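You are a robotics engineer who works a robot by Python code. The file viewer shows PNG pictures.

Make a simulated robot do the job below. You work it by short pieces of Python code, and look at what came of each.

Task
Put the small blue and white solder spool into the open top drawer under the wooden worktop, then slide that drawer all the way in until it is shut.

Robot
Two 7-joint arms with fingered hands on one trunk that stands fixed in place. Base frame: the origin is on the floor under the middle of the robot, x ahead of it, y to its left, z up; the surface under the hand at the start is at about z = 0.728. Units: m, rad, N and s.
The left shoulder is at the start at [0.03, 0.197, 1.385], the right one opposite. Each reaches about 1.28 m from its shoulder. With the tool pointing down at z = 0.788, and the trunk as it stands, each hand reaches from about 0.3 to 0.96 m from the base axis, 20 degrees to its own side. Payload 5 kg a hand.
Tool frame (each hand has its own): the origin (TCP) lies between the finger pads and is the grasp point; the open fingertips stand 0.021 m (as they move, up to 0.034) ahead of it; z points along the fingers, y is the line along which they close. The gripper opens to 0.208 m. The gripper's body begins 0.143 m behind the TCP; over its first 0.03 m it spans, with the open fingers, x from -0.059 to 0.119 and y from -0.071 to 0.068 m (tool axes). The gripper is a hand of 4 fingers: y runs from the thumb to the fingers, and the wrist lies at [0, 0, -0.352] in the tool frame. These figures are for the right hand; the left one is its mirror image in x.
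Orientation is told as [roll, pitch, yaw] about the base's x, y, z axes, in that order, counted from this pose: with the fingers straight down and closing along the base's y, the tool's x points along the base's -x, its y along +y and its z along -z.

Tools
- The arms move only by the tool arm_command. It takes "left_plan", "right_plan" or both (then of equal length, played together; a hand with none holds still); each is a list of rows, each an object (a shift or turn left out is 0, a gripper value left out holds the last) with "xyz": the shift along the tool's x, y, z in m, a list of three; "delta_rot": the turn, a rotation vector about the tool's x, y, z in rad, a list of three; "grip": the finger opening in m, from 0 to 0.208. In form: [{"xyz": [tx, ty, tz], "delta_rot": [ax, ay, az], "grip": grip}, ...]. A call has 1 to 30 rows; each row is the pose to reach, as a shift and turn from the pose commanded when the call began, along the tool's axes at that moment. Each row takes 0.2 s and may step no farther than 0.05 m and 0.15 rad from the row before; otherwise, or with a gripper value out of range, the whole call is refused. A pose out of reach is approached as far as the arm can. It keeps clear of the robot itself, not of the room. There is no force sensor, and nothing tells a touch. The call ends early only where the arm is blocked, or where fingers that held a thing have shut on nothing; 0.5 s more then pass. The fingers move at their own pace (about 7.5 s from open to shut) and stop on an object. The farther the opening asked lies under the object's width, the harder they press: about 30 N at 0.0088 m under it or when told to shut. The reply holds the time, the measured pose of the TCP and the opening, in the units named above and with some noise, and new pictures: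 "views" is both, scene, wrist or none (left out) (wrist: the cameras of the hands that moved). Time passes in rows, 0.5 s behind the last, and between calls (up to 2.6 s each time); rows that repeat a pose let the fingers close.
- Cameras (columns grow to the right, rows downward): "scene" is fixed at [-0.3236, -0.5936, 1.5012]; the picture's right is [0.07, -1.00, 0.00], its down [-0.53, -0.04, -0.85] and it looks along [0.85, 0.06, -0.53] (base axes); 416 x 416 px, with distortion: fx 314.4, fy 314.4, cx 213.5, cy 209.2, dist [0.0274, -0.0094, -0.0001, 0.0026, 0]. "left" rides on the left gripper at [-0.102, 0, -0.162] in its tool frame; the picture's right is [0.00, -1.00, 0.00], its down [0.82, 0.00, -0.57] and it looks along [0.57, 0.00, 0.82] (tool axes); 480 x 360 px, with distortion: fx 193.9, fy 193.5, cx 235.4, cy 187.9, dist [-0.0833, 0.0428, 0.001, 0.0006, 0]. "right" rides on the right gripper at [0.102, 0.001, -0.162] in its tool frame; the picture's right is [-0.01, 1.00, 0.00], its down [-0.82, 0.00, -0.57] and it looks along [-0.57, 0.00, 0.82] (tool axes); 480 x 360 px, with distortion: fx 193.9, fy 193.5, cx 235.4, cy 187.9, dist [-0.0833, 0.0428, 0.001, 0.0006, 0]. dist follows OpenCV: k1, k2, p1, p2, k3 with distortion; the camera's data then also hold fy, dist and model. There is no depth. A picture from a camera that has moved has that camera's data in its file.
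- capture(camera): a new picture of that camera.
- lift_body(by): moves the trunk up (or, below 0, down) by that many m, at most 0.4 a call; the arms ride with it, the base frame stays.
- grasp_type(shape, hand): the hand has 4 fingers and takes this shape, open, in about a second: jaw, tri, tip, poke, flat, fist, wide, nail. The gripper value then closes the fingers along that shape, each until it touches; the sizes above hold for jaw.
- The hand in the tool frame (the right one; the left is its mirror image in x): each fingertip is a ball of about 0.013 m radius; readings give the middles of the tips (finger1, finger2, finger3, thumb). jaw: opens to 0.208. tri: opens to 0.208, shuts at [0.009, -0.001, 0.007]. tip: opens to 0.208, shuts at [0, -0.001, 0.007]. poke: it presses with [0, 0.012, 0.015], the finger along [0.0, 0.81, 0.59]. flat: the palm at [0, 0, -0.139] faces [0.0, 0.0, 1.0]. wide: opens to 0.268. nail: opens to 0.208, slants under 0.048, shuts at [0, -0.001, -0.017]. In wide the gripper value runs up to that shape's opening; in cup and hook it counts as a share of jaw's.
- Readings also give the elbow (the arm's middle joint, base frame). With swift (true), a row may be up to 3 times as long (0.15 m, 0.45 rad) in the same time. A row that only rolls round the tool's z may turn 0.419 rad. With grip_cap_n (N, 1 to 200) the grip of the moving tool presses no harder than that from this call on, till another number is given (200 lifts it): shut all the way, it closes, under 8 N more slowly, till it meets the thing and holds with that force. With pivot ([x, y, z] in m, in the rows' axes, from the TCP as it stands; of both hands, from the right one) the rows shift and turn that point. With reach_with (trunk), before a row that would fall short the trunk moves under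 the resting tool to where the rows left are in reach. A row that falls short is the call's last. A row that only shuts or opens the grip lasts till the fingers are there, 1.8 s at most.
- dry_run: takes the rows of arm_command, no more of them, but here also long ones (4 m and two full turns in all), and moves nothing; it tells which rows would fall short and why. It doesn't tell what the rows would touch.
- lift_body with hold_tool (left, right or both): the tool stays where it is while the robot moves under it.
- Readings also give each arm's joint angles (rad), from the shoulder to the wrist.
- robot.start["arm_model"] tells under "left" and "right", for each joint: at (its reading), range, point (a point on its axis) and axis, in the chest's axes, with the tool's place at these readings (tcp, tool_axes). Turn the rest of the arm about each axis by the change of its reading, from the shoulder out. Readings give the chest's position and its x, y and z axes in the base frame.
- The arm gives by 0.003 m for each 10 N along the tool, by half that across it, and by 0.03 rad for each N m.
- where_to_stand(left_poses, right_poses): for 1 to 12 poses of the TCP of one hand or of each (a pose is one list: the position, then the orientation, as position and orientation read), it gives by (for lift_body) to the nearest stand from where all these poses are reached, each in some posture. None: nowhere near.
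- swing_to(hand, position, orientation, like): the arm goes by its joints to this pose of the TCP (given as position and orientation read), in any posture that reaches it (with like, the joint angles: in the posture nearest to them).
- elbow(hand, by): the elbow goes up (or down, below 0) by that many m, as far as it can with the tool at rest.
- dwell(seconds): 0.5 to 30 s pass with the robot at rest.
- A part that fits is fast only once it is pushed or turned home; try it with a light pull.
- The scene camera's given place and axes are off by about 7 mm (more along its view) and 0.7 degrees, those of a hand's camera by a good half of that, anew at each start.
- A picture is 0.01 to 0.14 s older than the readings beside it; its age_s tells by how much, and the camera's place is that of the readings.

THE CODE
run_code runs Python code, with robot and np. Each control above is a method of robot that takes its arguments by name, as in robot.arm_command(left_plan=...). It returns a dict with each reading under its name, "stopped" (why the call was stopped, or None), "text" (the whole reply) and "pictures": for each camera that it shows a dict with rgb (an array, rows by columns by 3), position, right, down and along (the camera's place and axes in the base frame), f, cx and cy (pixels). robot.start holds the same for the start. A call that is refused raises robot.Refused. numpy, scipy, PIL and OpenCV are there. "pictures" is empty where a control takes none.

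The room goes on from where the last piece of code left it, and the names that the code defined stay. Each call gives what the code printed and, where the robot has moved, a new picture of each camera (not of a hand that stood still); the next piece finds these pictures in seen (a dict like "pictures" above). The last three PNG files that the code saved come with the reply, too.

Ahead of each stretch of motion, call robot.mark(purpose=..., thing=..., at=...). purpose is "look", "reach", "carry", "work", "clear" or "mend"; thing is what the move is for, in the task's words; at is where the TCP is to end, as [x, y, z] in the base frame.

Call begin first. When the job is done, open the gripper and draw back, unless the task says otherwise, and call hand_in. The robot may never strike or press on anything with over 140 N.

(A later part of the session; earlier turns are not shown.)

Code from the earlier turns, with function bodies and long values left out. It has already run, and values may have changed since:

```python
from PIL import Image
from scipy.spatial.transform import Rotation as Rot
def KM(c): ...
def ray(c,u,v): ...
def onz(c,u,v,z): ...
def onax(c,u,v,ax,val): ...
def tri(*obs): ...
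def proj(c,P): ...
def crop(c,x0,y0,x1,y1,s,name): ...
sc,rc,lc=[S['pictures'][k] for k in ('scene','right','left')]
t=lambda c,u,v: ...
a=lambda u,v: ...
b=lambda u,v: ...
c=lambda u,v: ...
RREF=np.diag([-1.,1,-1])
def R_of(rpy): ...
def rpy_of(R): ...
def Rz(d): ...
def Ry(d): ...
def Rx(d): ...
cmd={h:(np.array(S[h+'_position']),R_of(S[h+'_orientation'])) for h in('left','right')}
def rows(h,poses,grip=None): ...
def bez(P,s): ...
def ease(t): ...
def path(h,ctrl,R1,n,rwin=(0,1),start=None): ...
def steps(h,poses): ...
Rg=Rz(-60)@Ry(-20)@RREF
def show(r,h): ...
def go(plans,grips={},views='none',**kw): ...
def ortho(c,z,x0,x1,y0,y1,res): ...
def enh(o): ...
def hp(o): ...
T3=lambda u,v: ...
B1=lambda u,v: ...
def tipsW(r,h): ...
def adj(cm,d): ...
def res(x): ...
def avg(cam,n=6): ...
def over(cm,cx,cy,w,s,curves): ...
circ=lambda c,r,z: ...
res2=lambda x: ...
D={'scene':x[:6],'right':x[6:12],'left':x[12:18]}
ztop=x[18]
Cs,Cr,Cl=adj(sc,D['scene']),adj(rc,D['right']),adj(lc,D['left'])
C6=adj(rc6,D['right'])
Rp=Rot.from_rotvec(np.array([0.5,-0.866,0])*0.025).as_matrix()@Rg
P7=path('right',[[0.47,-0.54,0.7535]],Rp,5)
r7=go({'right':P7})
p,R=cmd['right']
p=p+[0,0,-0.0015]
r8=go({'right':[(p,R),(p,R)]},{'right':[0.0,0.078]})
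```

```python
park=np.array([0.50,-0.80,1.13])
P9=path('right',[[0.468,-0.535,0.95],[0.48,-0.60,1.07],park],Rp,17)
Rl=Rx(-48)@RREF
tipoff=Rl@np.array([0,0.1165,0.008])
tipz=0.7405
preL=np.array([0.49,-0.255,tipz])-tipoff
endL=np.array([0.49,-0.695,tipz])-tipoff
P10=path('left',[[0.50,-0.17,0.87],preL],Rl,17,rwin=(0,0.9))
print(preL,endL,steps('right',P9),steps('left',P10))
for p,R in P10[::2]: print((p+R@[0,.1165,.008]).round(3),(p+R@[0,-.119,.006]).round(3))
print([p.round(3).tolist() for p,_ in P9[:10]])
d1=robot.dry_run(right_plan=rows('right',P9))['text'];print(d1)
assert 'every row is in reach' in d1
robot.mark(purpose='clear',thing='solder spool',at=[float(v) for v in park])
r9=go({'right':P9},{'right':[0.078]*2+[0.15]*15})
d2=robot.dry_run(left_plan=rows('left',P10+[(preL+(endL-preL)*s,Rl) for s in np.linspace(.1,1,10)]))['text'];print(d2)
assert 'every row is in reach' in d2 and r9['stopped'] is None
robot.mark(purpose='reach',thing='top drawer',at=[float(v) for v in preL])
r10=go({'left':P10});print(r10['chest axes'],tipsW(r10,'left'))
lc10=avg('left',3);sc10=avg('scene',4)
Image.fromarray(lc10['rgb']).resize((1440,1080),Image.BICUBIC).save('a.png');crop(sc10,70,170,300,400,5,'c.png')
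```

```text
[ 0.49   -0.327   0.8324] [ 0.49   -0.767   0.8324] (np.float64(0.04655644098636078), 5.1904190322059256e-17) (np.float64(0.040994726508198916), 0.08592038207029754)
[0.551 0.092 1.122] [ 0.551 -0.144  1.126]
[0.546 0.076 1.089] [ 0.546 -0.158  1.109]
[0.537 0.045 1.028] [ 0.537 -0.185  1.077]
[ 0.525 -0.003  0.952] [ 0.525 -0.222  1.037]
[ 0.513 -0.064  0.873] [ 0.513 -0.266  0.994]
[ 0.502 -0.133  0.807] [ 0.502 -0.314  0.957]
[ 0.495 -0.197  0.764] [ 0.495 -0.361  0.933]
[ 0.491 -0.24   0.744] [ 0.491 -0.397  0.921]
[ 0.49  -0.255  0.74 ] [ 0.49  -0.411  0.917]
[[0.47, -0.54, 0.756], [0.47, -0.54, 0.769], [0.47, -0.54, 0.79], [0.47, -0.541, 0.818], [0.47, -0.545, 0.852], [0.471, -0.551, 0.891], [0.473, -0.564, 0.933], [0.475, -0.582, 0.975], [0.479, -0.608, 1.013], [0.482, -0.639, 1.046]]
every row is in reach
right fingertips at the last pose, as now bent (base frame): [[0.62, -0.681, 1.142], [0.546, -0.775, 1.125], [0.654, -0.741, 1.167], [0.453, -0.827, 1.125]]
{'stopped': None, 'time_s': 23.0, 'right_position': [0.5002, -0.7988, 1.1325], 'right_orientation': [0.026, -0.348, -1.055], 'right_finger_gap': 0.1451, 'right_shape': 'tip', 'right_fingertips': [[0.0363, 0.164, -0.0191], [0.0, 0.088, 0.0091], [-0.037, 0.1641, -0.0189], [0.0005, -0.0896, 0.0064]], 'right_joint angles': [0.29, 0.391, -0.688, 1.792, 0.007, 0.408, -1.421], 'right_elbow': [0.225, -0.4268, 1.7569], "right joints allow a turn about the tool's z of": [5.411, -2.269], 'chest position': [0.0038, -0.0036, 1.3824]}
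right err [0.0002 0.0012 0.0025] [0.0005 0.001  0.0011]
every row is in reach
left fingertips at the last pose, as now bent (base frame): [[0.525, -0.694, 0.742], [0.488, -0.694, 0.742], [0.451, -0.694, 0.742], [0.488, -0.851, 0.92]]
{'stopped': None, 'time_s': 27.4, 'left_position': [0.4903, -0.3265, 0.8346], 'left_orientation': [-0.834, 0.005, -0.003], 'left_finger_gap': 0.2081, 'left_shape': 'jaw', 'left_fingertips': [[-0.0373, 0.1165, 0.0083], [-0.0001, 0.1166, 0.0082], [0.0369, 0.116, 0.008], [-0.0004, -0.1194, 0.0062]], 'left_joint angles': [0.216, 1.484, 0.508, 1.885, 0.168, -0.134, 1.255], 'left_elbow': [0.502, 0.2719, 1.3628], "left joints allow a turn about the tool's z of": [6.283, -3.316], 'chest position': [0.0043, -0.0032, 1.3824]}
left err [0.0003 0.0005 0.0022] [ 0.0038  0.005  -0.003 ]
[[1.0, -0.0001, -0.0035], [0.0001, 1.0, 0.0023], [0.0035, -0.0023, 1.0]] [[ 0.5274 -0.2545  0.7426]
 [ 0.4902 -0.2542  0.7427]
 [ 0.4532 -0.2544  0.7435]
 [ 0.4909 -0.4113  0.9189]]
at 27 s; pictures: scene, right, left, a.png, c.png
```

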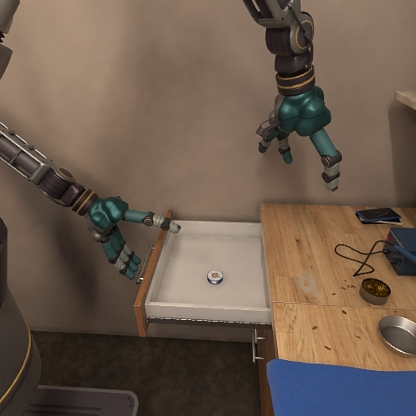

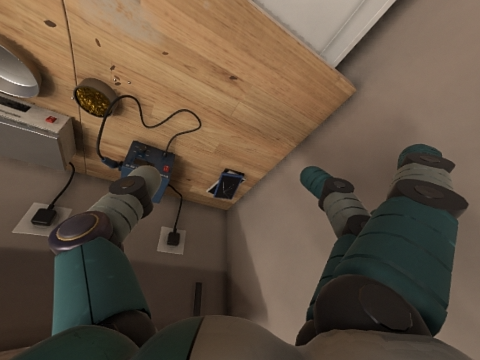

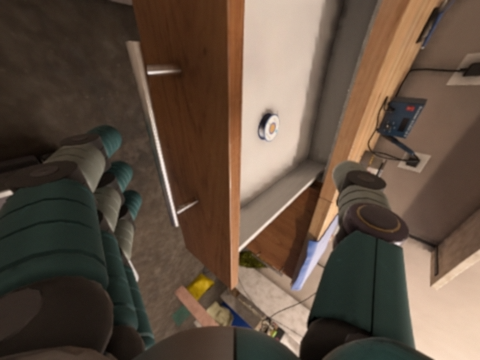

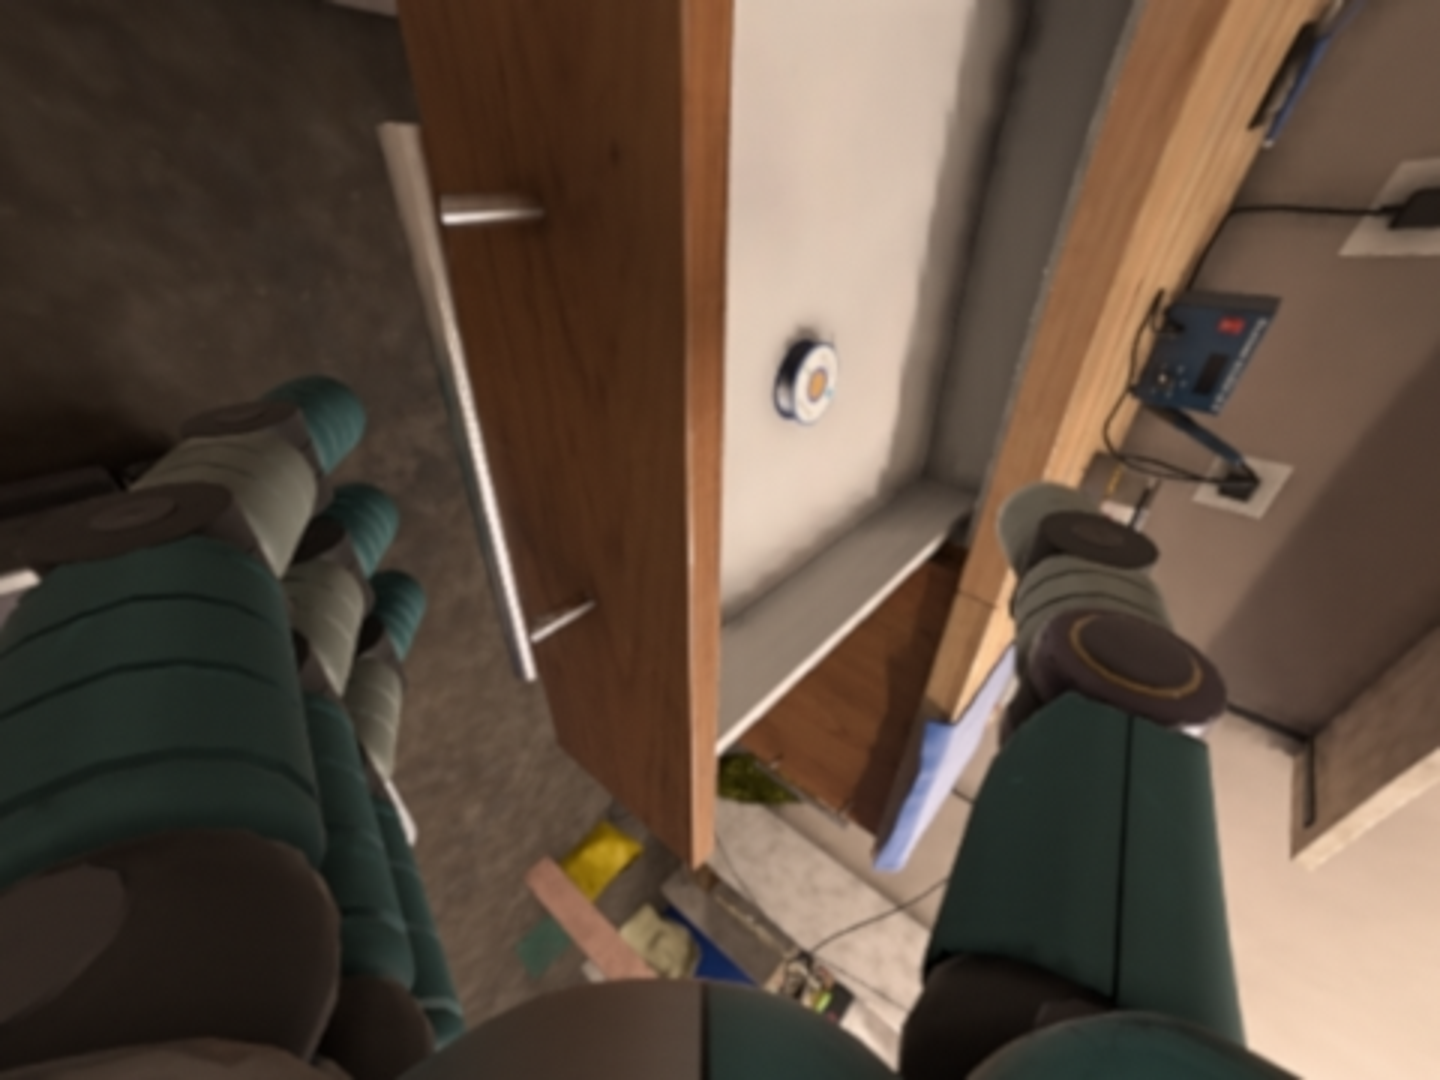

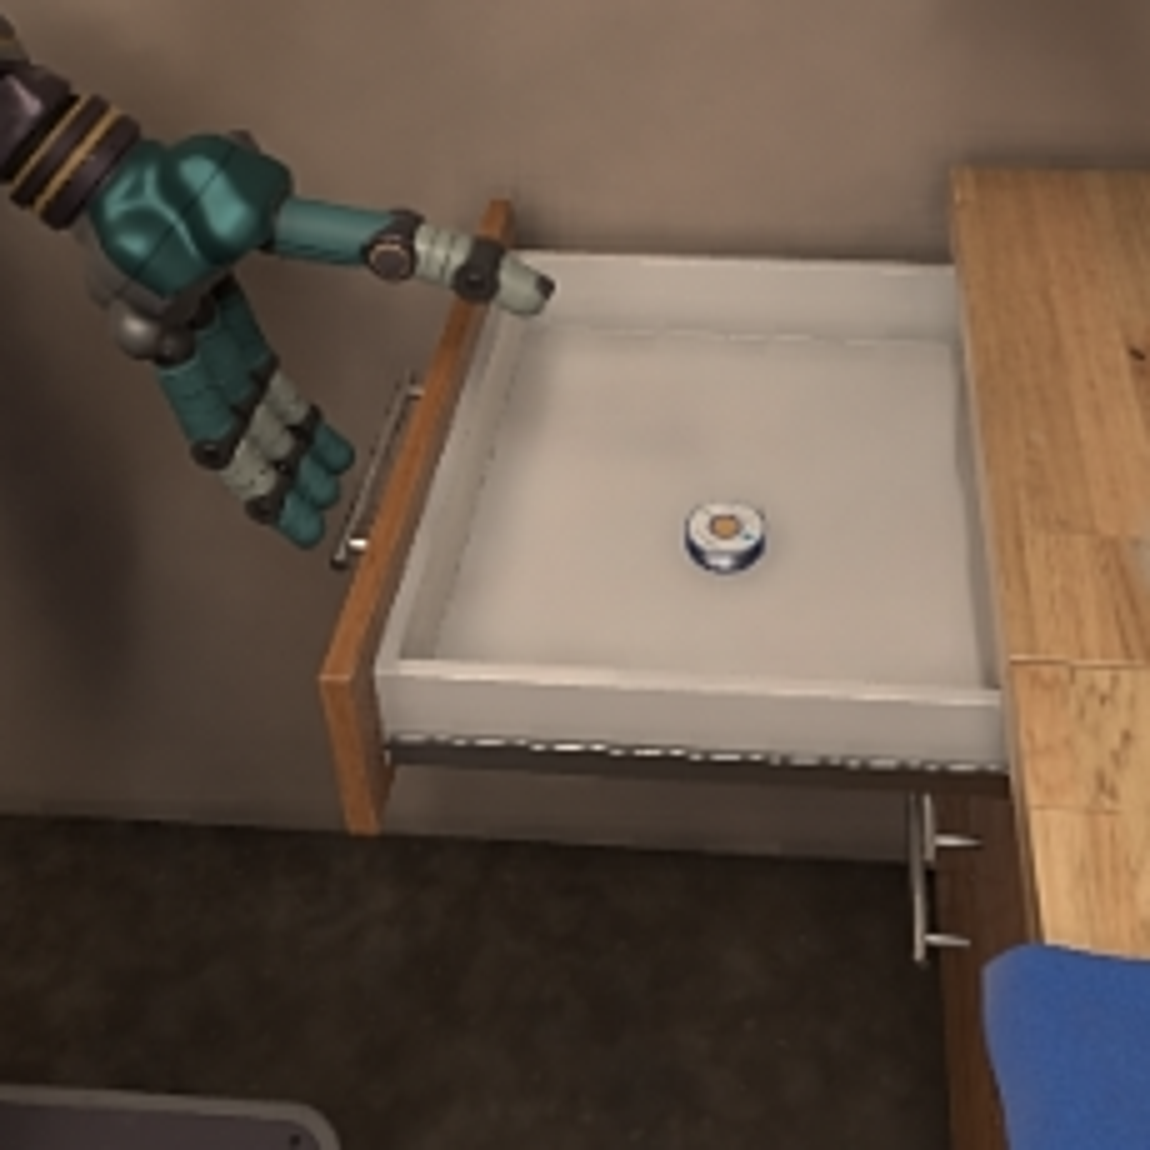

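```python
C10=adj(lc10,D['left'])
print('bar far',tri(t(C10,398,125),t(Cl,1024,253),t(Cs,456,735)))
print('bar near',tri(t(C10,526,678),t(Cl,968,470),t(Cs,414,849)))
print('post far base',tri(t(C10,540,209),t(Cl,1060,281)),'near',tri(t(C10,592,602),t(Cl,1006,454)))
print('front corner',tri(t(C10,697,869),t(Cl,989,620),t(Cs,403,916)))
c5=lambda u,v:(Cs,70+(u+.5)/5-.5,170+(v+.5)/5-.5)
print('lower bars',[onax(*c5(*uv),0,x).round(4) for uv,x in [((921,962),0.398),((931,864),0.398),((970,941),0.418),((980,843),0.418),((337,563),0.398)]])
print('worktop edge',[onz(Cs,*c(*uv)[1:],ztop).round(3) for uv in [(845,55),(912,640)]])
```

```text
bar far (array([ 0.5993, -0.2921,  0.7585]), [0.0017, 0.0015, 0.0003])
bar near (array([ 0.3978, -0.293 ,  0.7605]), [0.0036, 0.0024, 0.0014])
post far base (array([ 0.5793, -0.3262,  0.7666]), [0.0011, 0.0011]) near (array([ 0.412 , -0.3347,  0.7533]), [0.0001, 0.0001])
front corner (array([ 0.251 , -0.3328,  0.8259]), [0.0013, 0.0006, 0.0009])
lower bars [array([ 0.398 , -0.6922,  0.3736]), array([ 0.398 , -0.6924,  0.4912]), array([ 0.418 , -0.7305,  0.3732]), array([ 0.418 , -0.7289,  0.4909]), array([ 0.398 , -0.2925,  0.7631])]
worktop edge [array([ 0.741, -0.702,  0.87 ]), array([ 0.249, -0.702,  0.87 ])]
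at 27 s; pictures: none, as the robot has not moved
```

```python
e1=np.array([0.49,-0.672,tipz-0.001])-tipoff
P11=path('left',[e1],Rl,26)
robot.mark(purpose='work',thing='top drawer',at=[float(v) for v in e1+[0,-0.013,0]])
r11=go({'left':P11});print(r11['chest axes'],tipsW(r11,'left'))
lc11=avg('left',3);sc11=avg('scene',4)
Image.fromarray(lc11['rgb']).resize((1440,1080),Image.BICUBIC).save('a.png');crop(sc11,190,190,340,380,6,'c.png')
```

```text
{'stopped': None, 'time_s': 33.0, 'left_position': [0.4882, -0.7437, 0.8334], 'left_orientation': [-0.84, 0.0, -0.002], 'left_finger_gap': 0.2082, 'left_shape': 'jaw', 'left_fingertips': [[-0.0377, 0.1162, 0.0079], [0.0004, 0.116, 0.0094], [0.0371, 0.1165, 0.0089], [-0.0005, -0.1188, 0.0054]], 'left_joint angles': [-0.691, 1.819, 0.332, 0.881, 0.541, 0.178, 1.609], 'left_elbow': [0.372, -0.1363, 1.3375], "left joints allow a turn about the tool's z of": [5.76, -1.745], 'chest position': [0.0048, -0.0063, 1.3815]}
left err [-0.0018  0.0003  0.002 ] [-0.0022  0.     -0.002 ]
[[1.0, -0.0001, -0.0034], [0.0001, 1.0, 0.0043], [0.0034, -0.0043, 1.0]] [[ 0.526  -0.6721  0.7416]
 [ 0.4879 -0.6733  0.7407]
 [ 0.4512 -0.6725  0.7407]
 [ 0.4885 -0.827   0.9183]]
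at 34 s; pictures: scene, left, a.png, c.png
```

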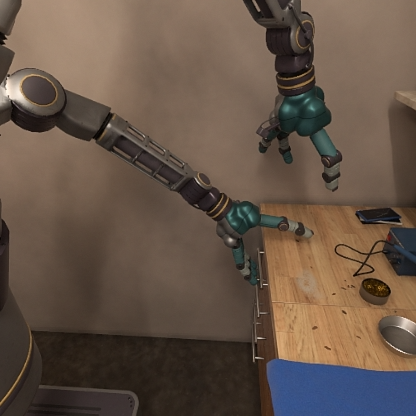

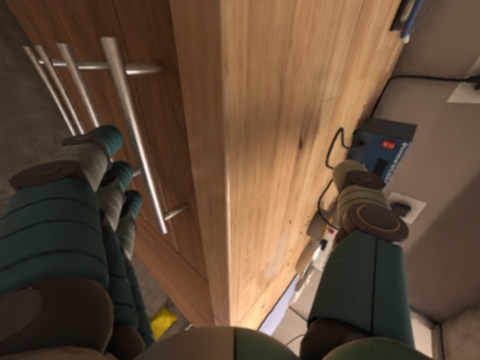

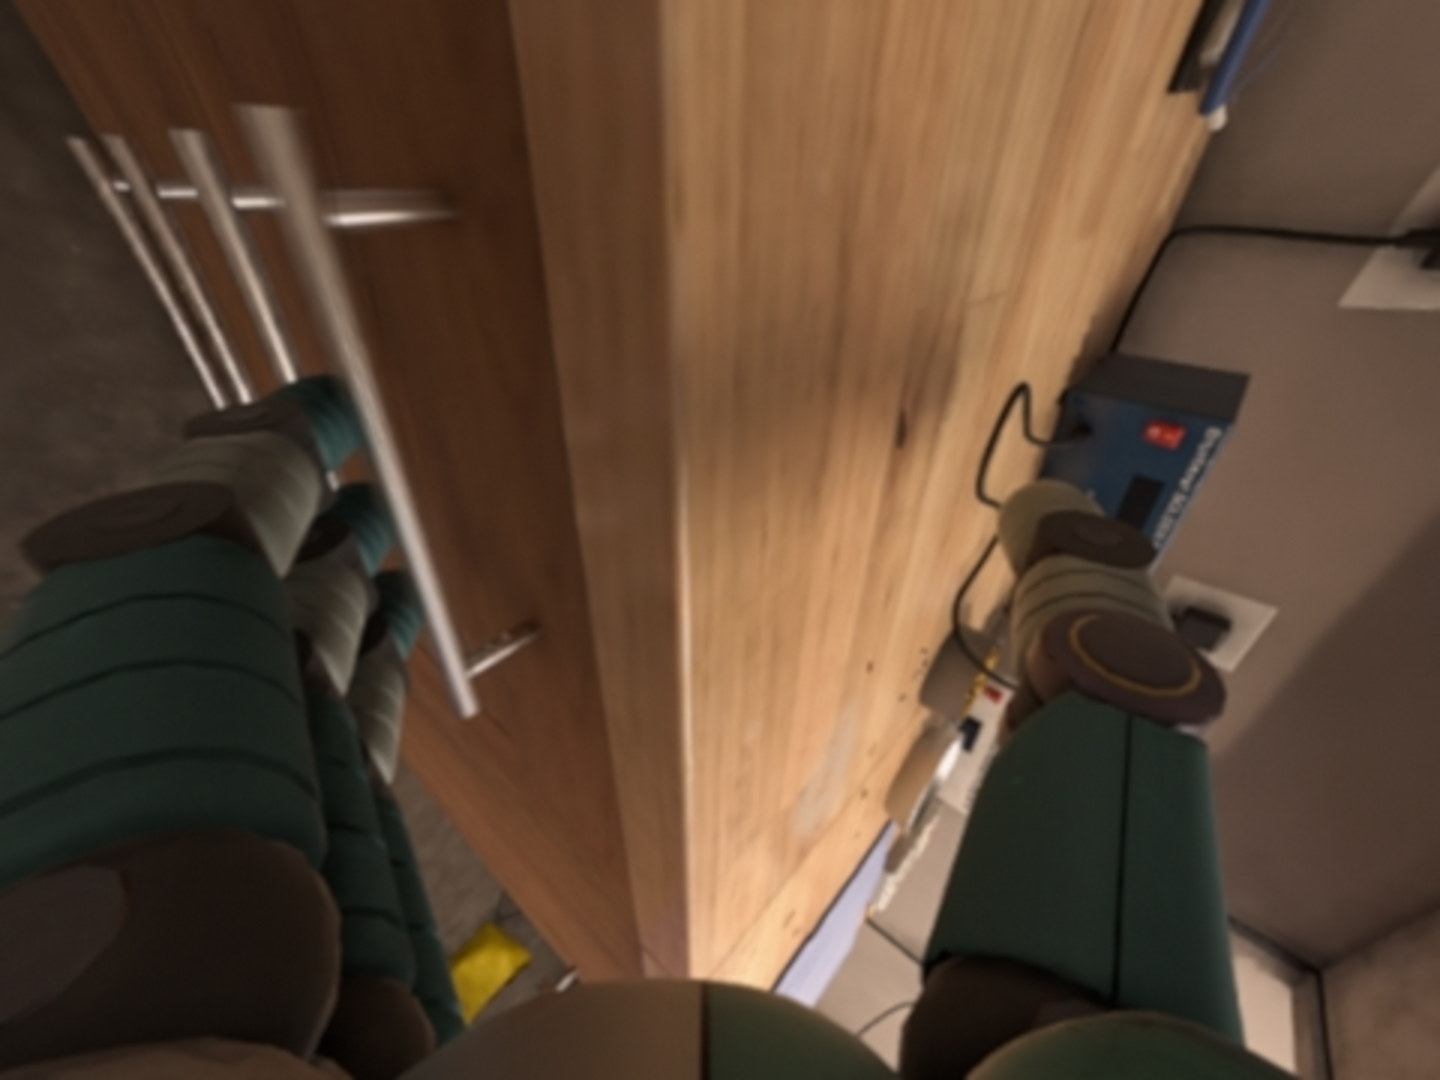

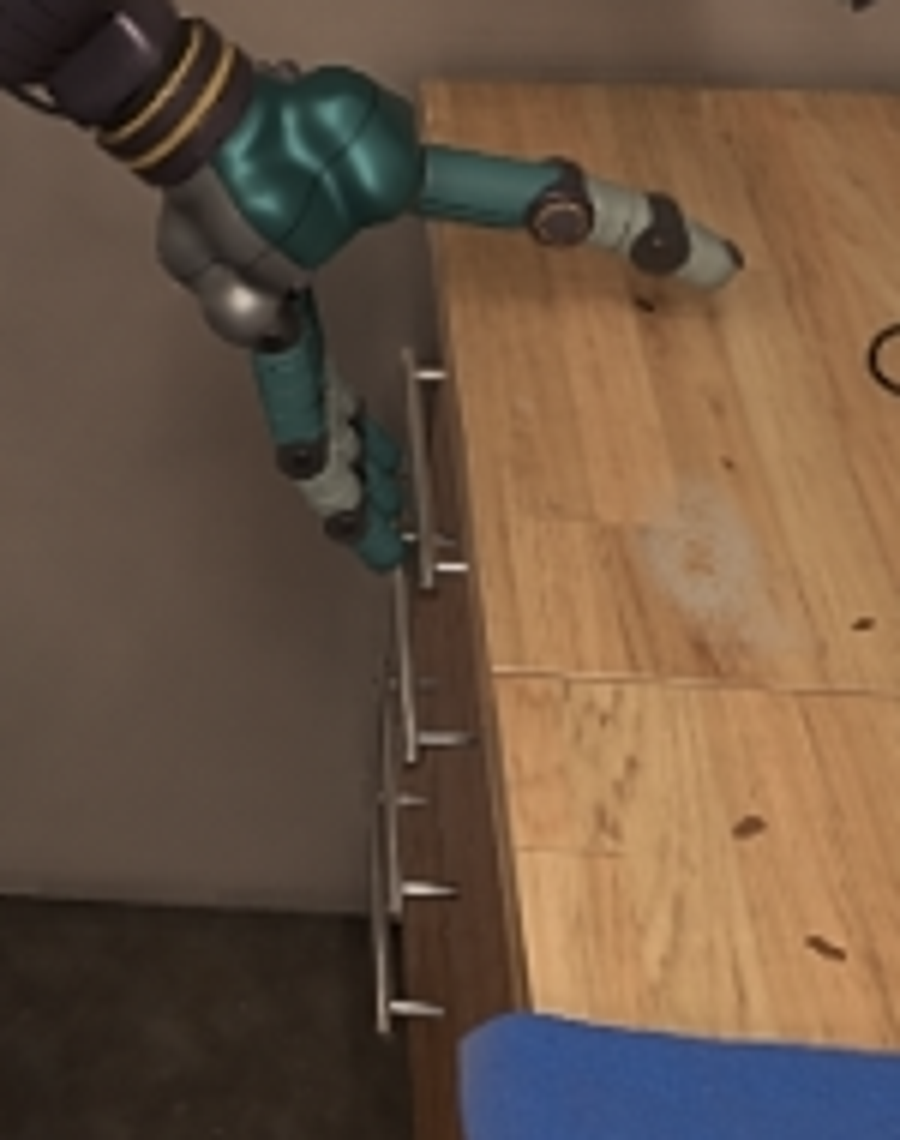

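```python
L=[robot.capture(camera='left') for _ in range(3)]
print([q['text'][:80] for q in L])
lc12=L[-1]['pictures']['left'];sc12=avg('scene',6)
for q in L: 
    g=q['pictures']['left']['rgb'][45:50,70:135].mean((0,2));w=np.clip(g-np.median(g)-15,0,None);print('bar col',70+(w*np.arange(65)).sum()/w.sum())
Image.fromarray(lc12['rgb']).resize((1440,1080),Image.BICUBIC).save('a.png');crop(sc12,235,240,295,370,10,'c.png')
```

```text
['taken', 'taken', 'taken']
bar col 110.23778719607405
bar col 110.24695534506088
bar col 110.26282051282053
at 34 s; pictures: a.png, c.png
```

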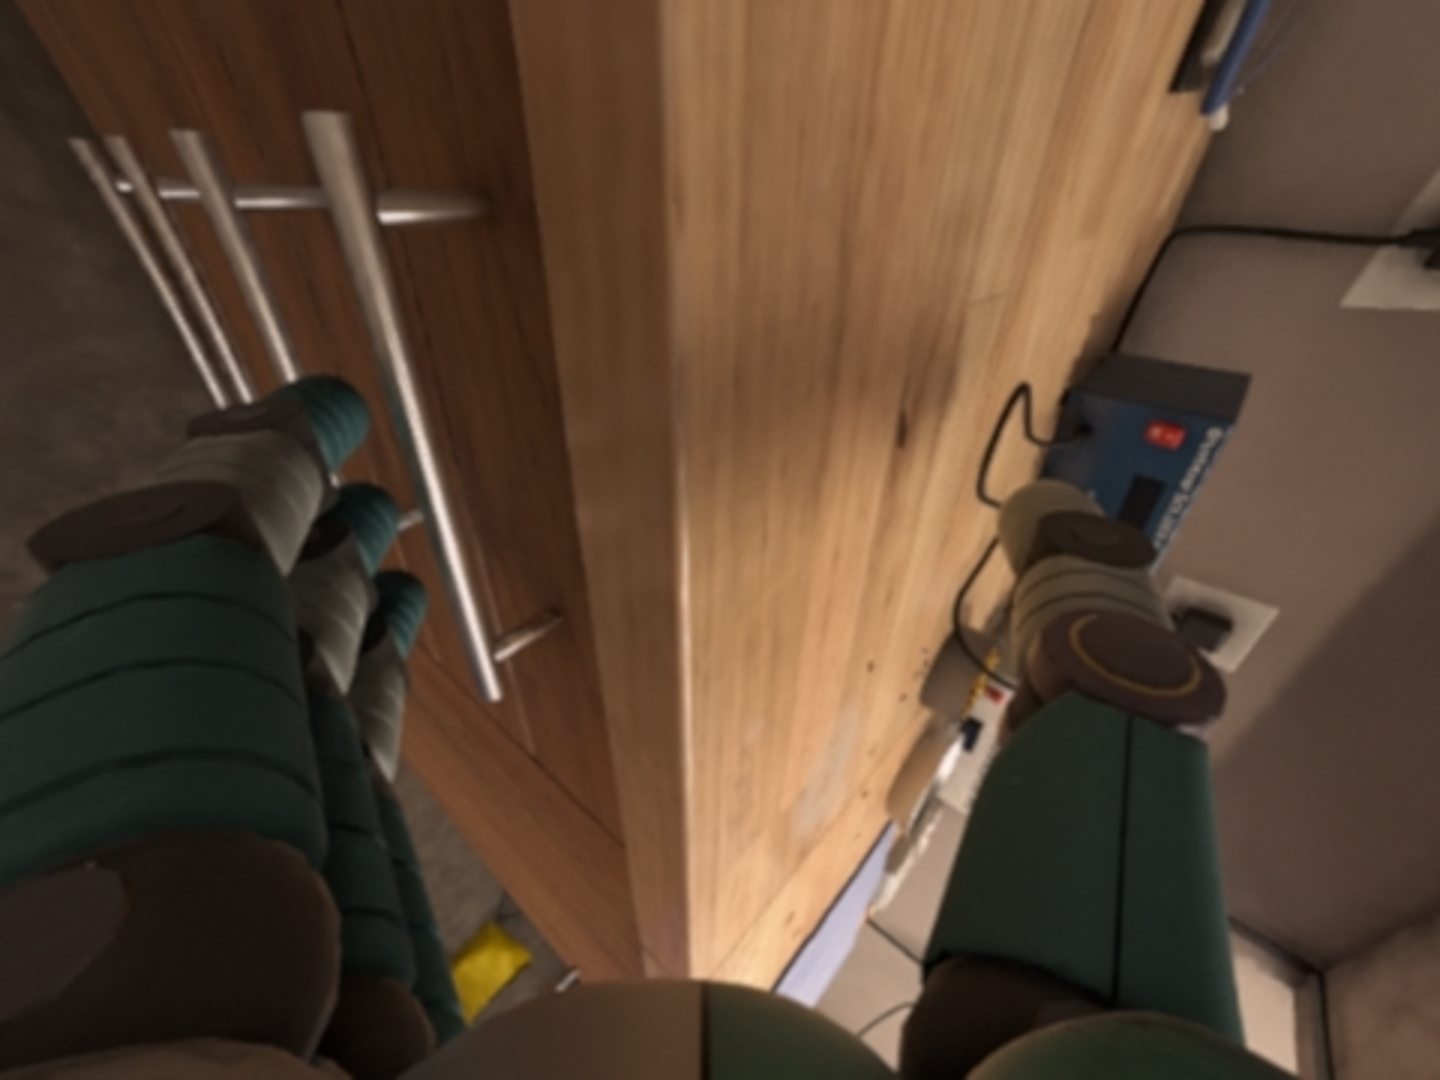

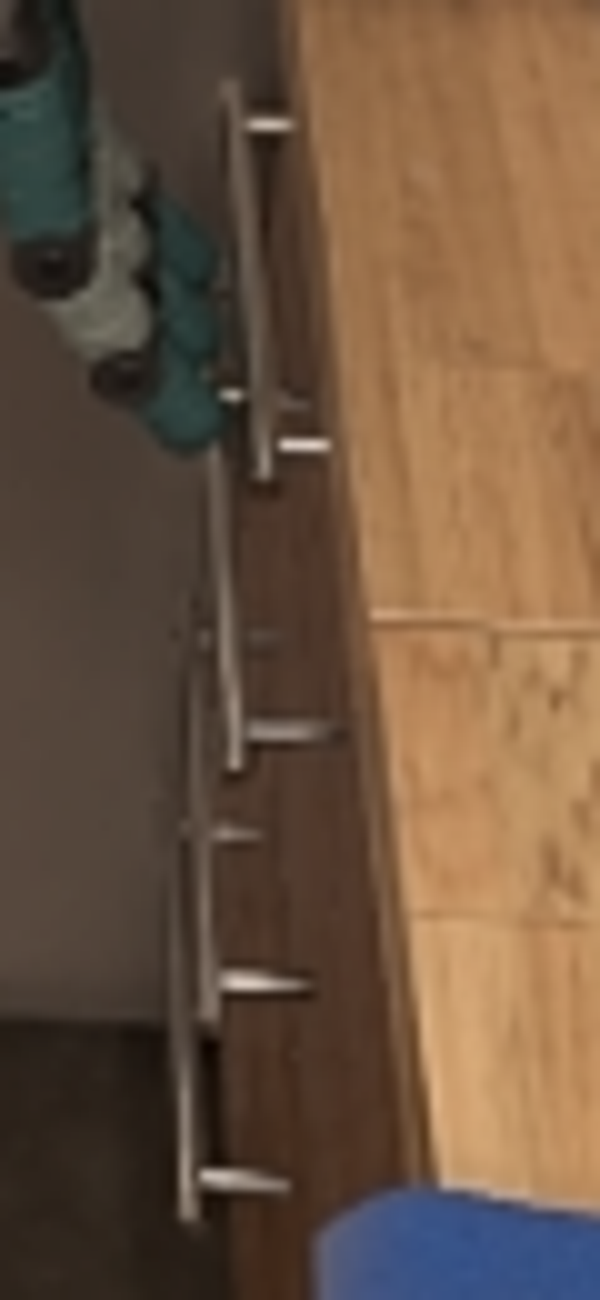

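```python
k=lambda u,v:(Cs,235+(u+.5)/10-.5,240+(v+.5)/10-.5)
print([onax(*k(*uv),0,0.398).round(4) for uv in [(264,480),(235,771),(210,1025),(190,1224)]])
C12=adj(lc12,D['left'])
print('top bar far',tri(t(C12,325,115),k(231,80)),'near',tri(t(C12,490,699),k(264,480)))
print([onz(*t(C12,*uv),z).round(4) for uv,z in [((325,115),.760),((185,132),.626),((113,138),.492),((79,141),.374)]])
print('seam',[onz(*t(C12,*uv),.695).round(4) for uv in [(345,30),(432,380),(530,750)]],'open was',onz(*t(C10,557,742),.695).round(4))
```

```text
[array([ 0.398 , -0.6912,  0.7652]), array([ 0.398 , -0.6913,  0.6288]), array([ 0.398 , -0.6914,  0.4931]), array([ 0.398 , -0.6913,  0.3738])]
top bar far (array([ 0.6016, -0.6905,  0.7621]), [0.0014, 0.0014]) near (array([ 0.4018, -0.6897,  0.7607]), [0.0021, 0.0021])
[array([ 0.6014, -0.6898,  0.76  ]), array([ 0.6009, -0.6898,  0.626 ]), array([ 0.6003, -0.6893,  0.492 ]), array([ 0.5997, -0.6911,  0.374 ])]
seam [array([ 0.6265, -0.7273,  0.695 ]), array([ 0.5164, -0.7258,  0.695 ]), array([ 0.2715, -0.7256,  0.695 ])] open was [ 0.2573 -0.329   0.695 ]
at 34 s; pictures: none, as the robot has not moved
```

```python
p,R=cmd['left'];back=p+[0,0.24,0.10]
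P13=path('left',[p+[0,0.12,0.01],back],R,11)
robot.mark(purpose='clear',thing='top drawer',at=[float(v) for v in back])
r13=go({'left':P13})
sc13=avg('scene',6)
crop(sc13,235,240,295,370,10,'c.png')
A=np.hstack([sc['rgb'][190:400,240:416],sc13['rgb'][190:400,240:416]])
Image.fromarray(A).resize((A.shape[1]*4,A.shape[0]*4),Image.BICUBIC).save('a.png')
```

```text
{'stopped': None, 'time_s': 36.1, 'left_position': [0.4897, -0.5015, 0.9338], 'left_orientation': [-0.839, -0.002, 0.002], 'left_finger_gap': 0.2076, 'left_shape': 'jaw', 'left_fingertips': [[-0.0372, 0.1172, 0.0084], [0.0001, 0.117, 0.0077], [0.0378, 0.1167, 0.0076], [-0.0005, -0.1188, 0.0054]], 'left_joint angles': [-0.192, 1.417, 0.52, 1.73, 0.323, -0.124, 1.491], 'left_elbow': [0.4953, 0.1019, 1.4548], "left joints allow a turn about the tool's z of": [6.283, -2.967], 'chest position': [0.0056, -0.0049, 1.3839]}
left err [-0.0003  0.0025  0.0024] [-0.0012 -0.002   0.002 ]
at 36 s; pictures: scene, left, c.png, a.png
```

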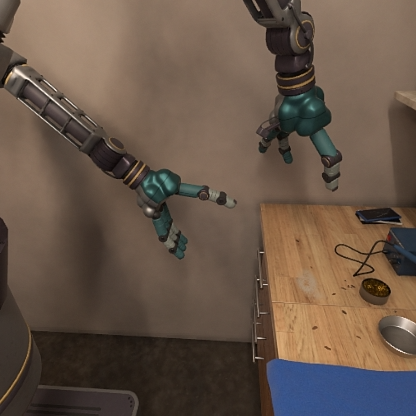

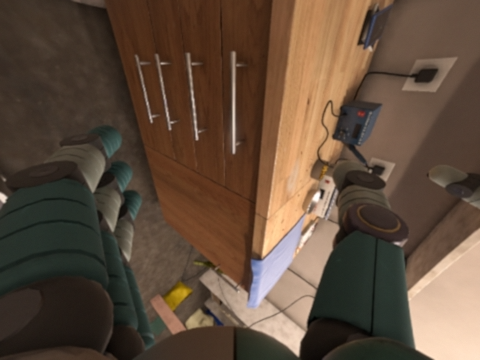

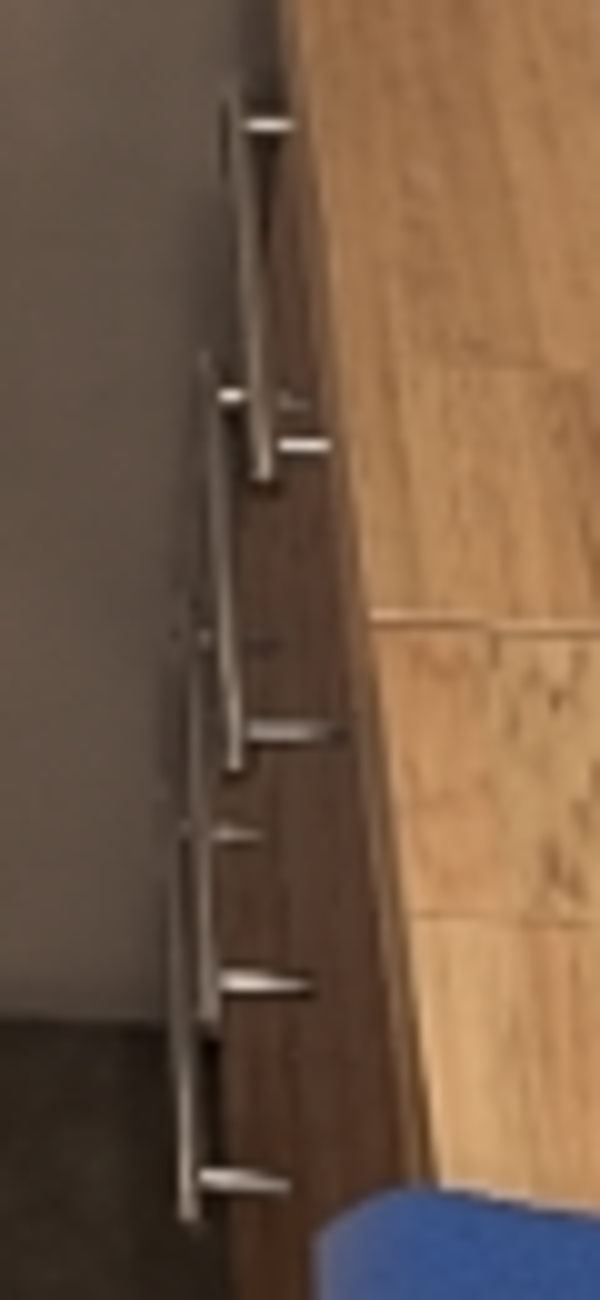

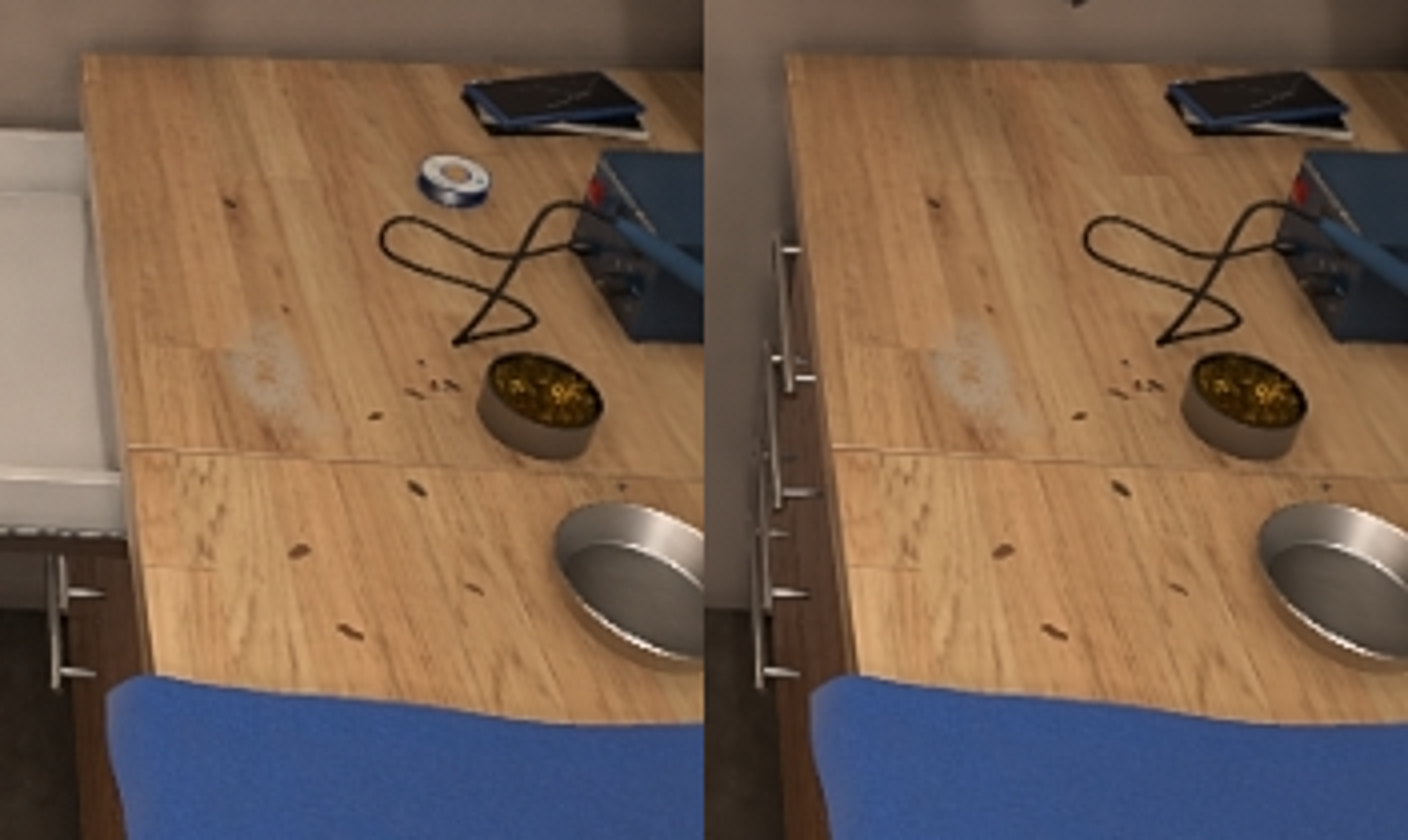

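Request:
hand_in()

```text
Handed in.
```

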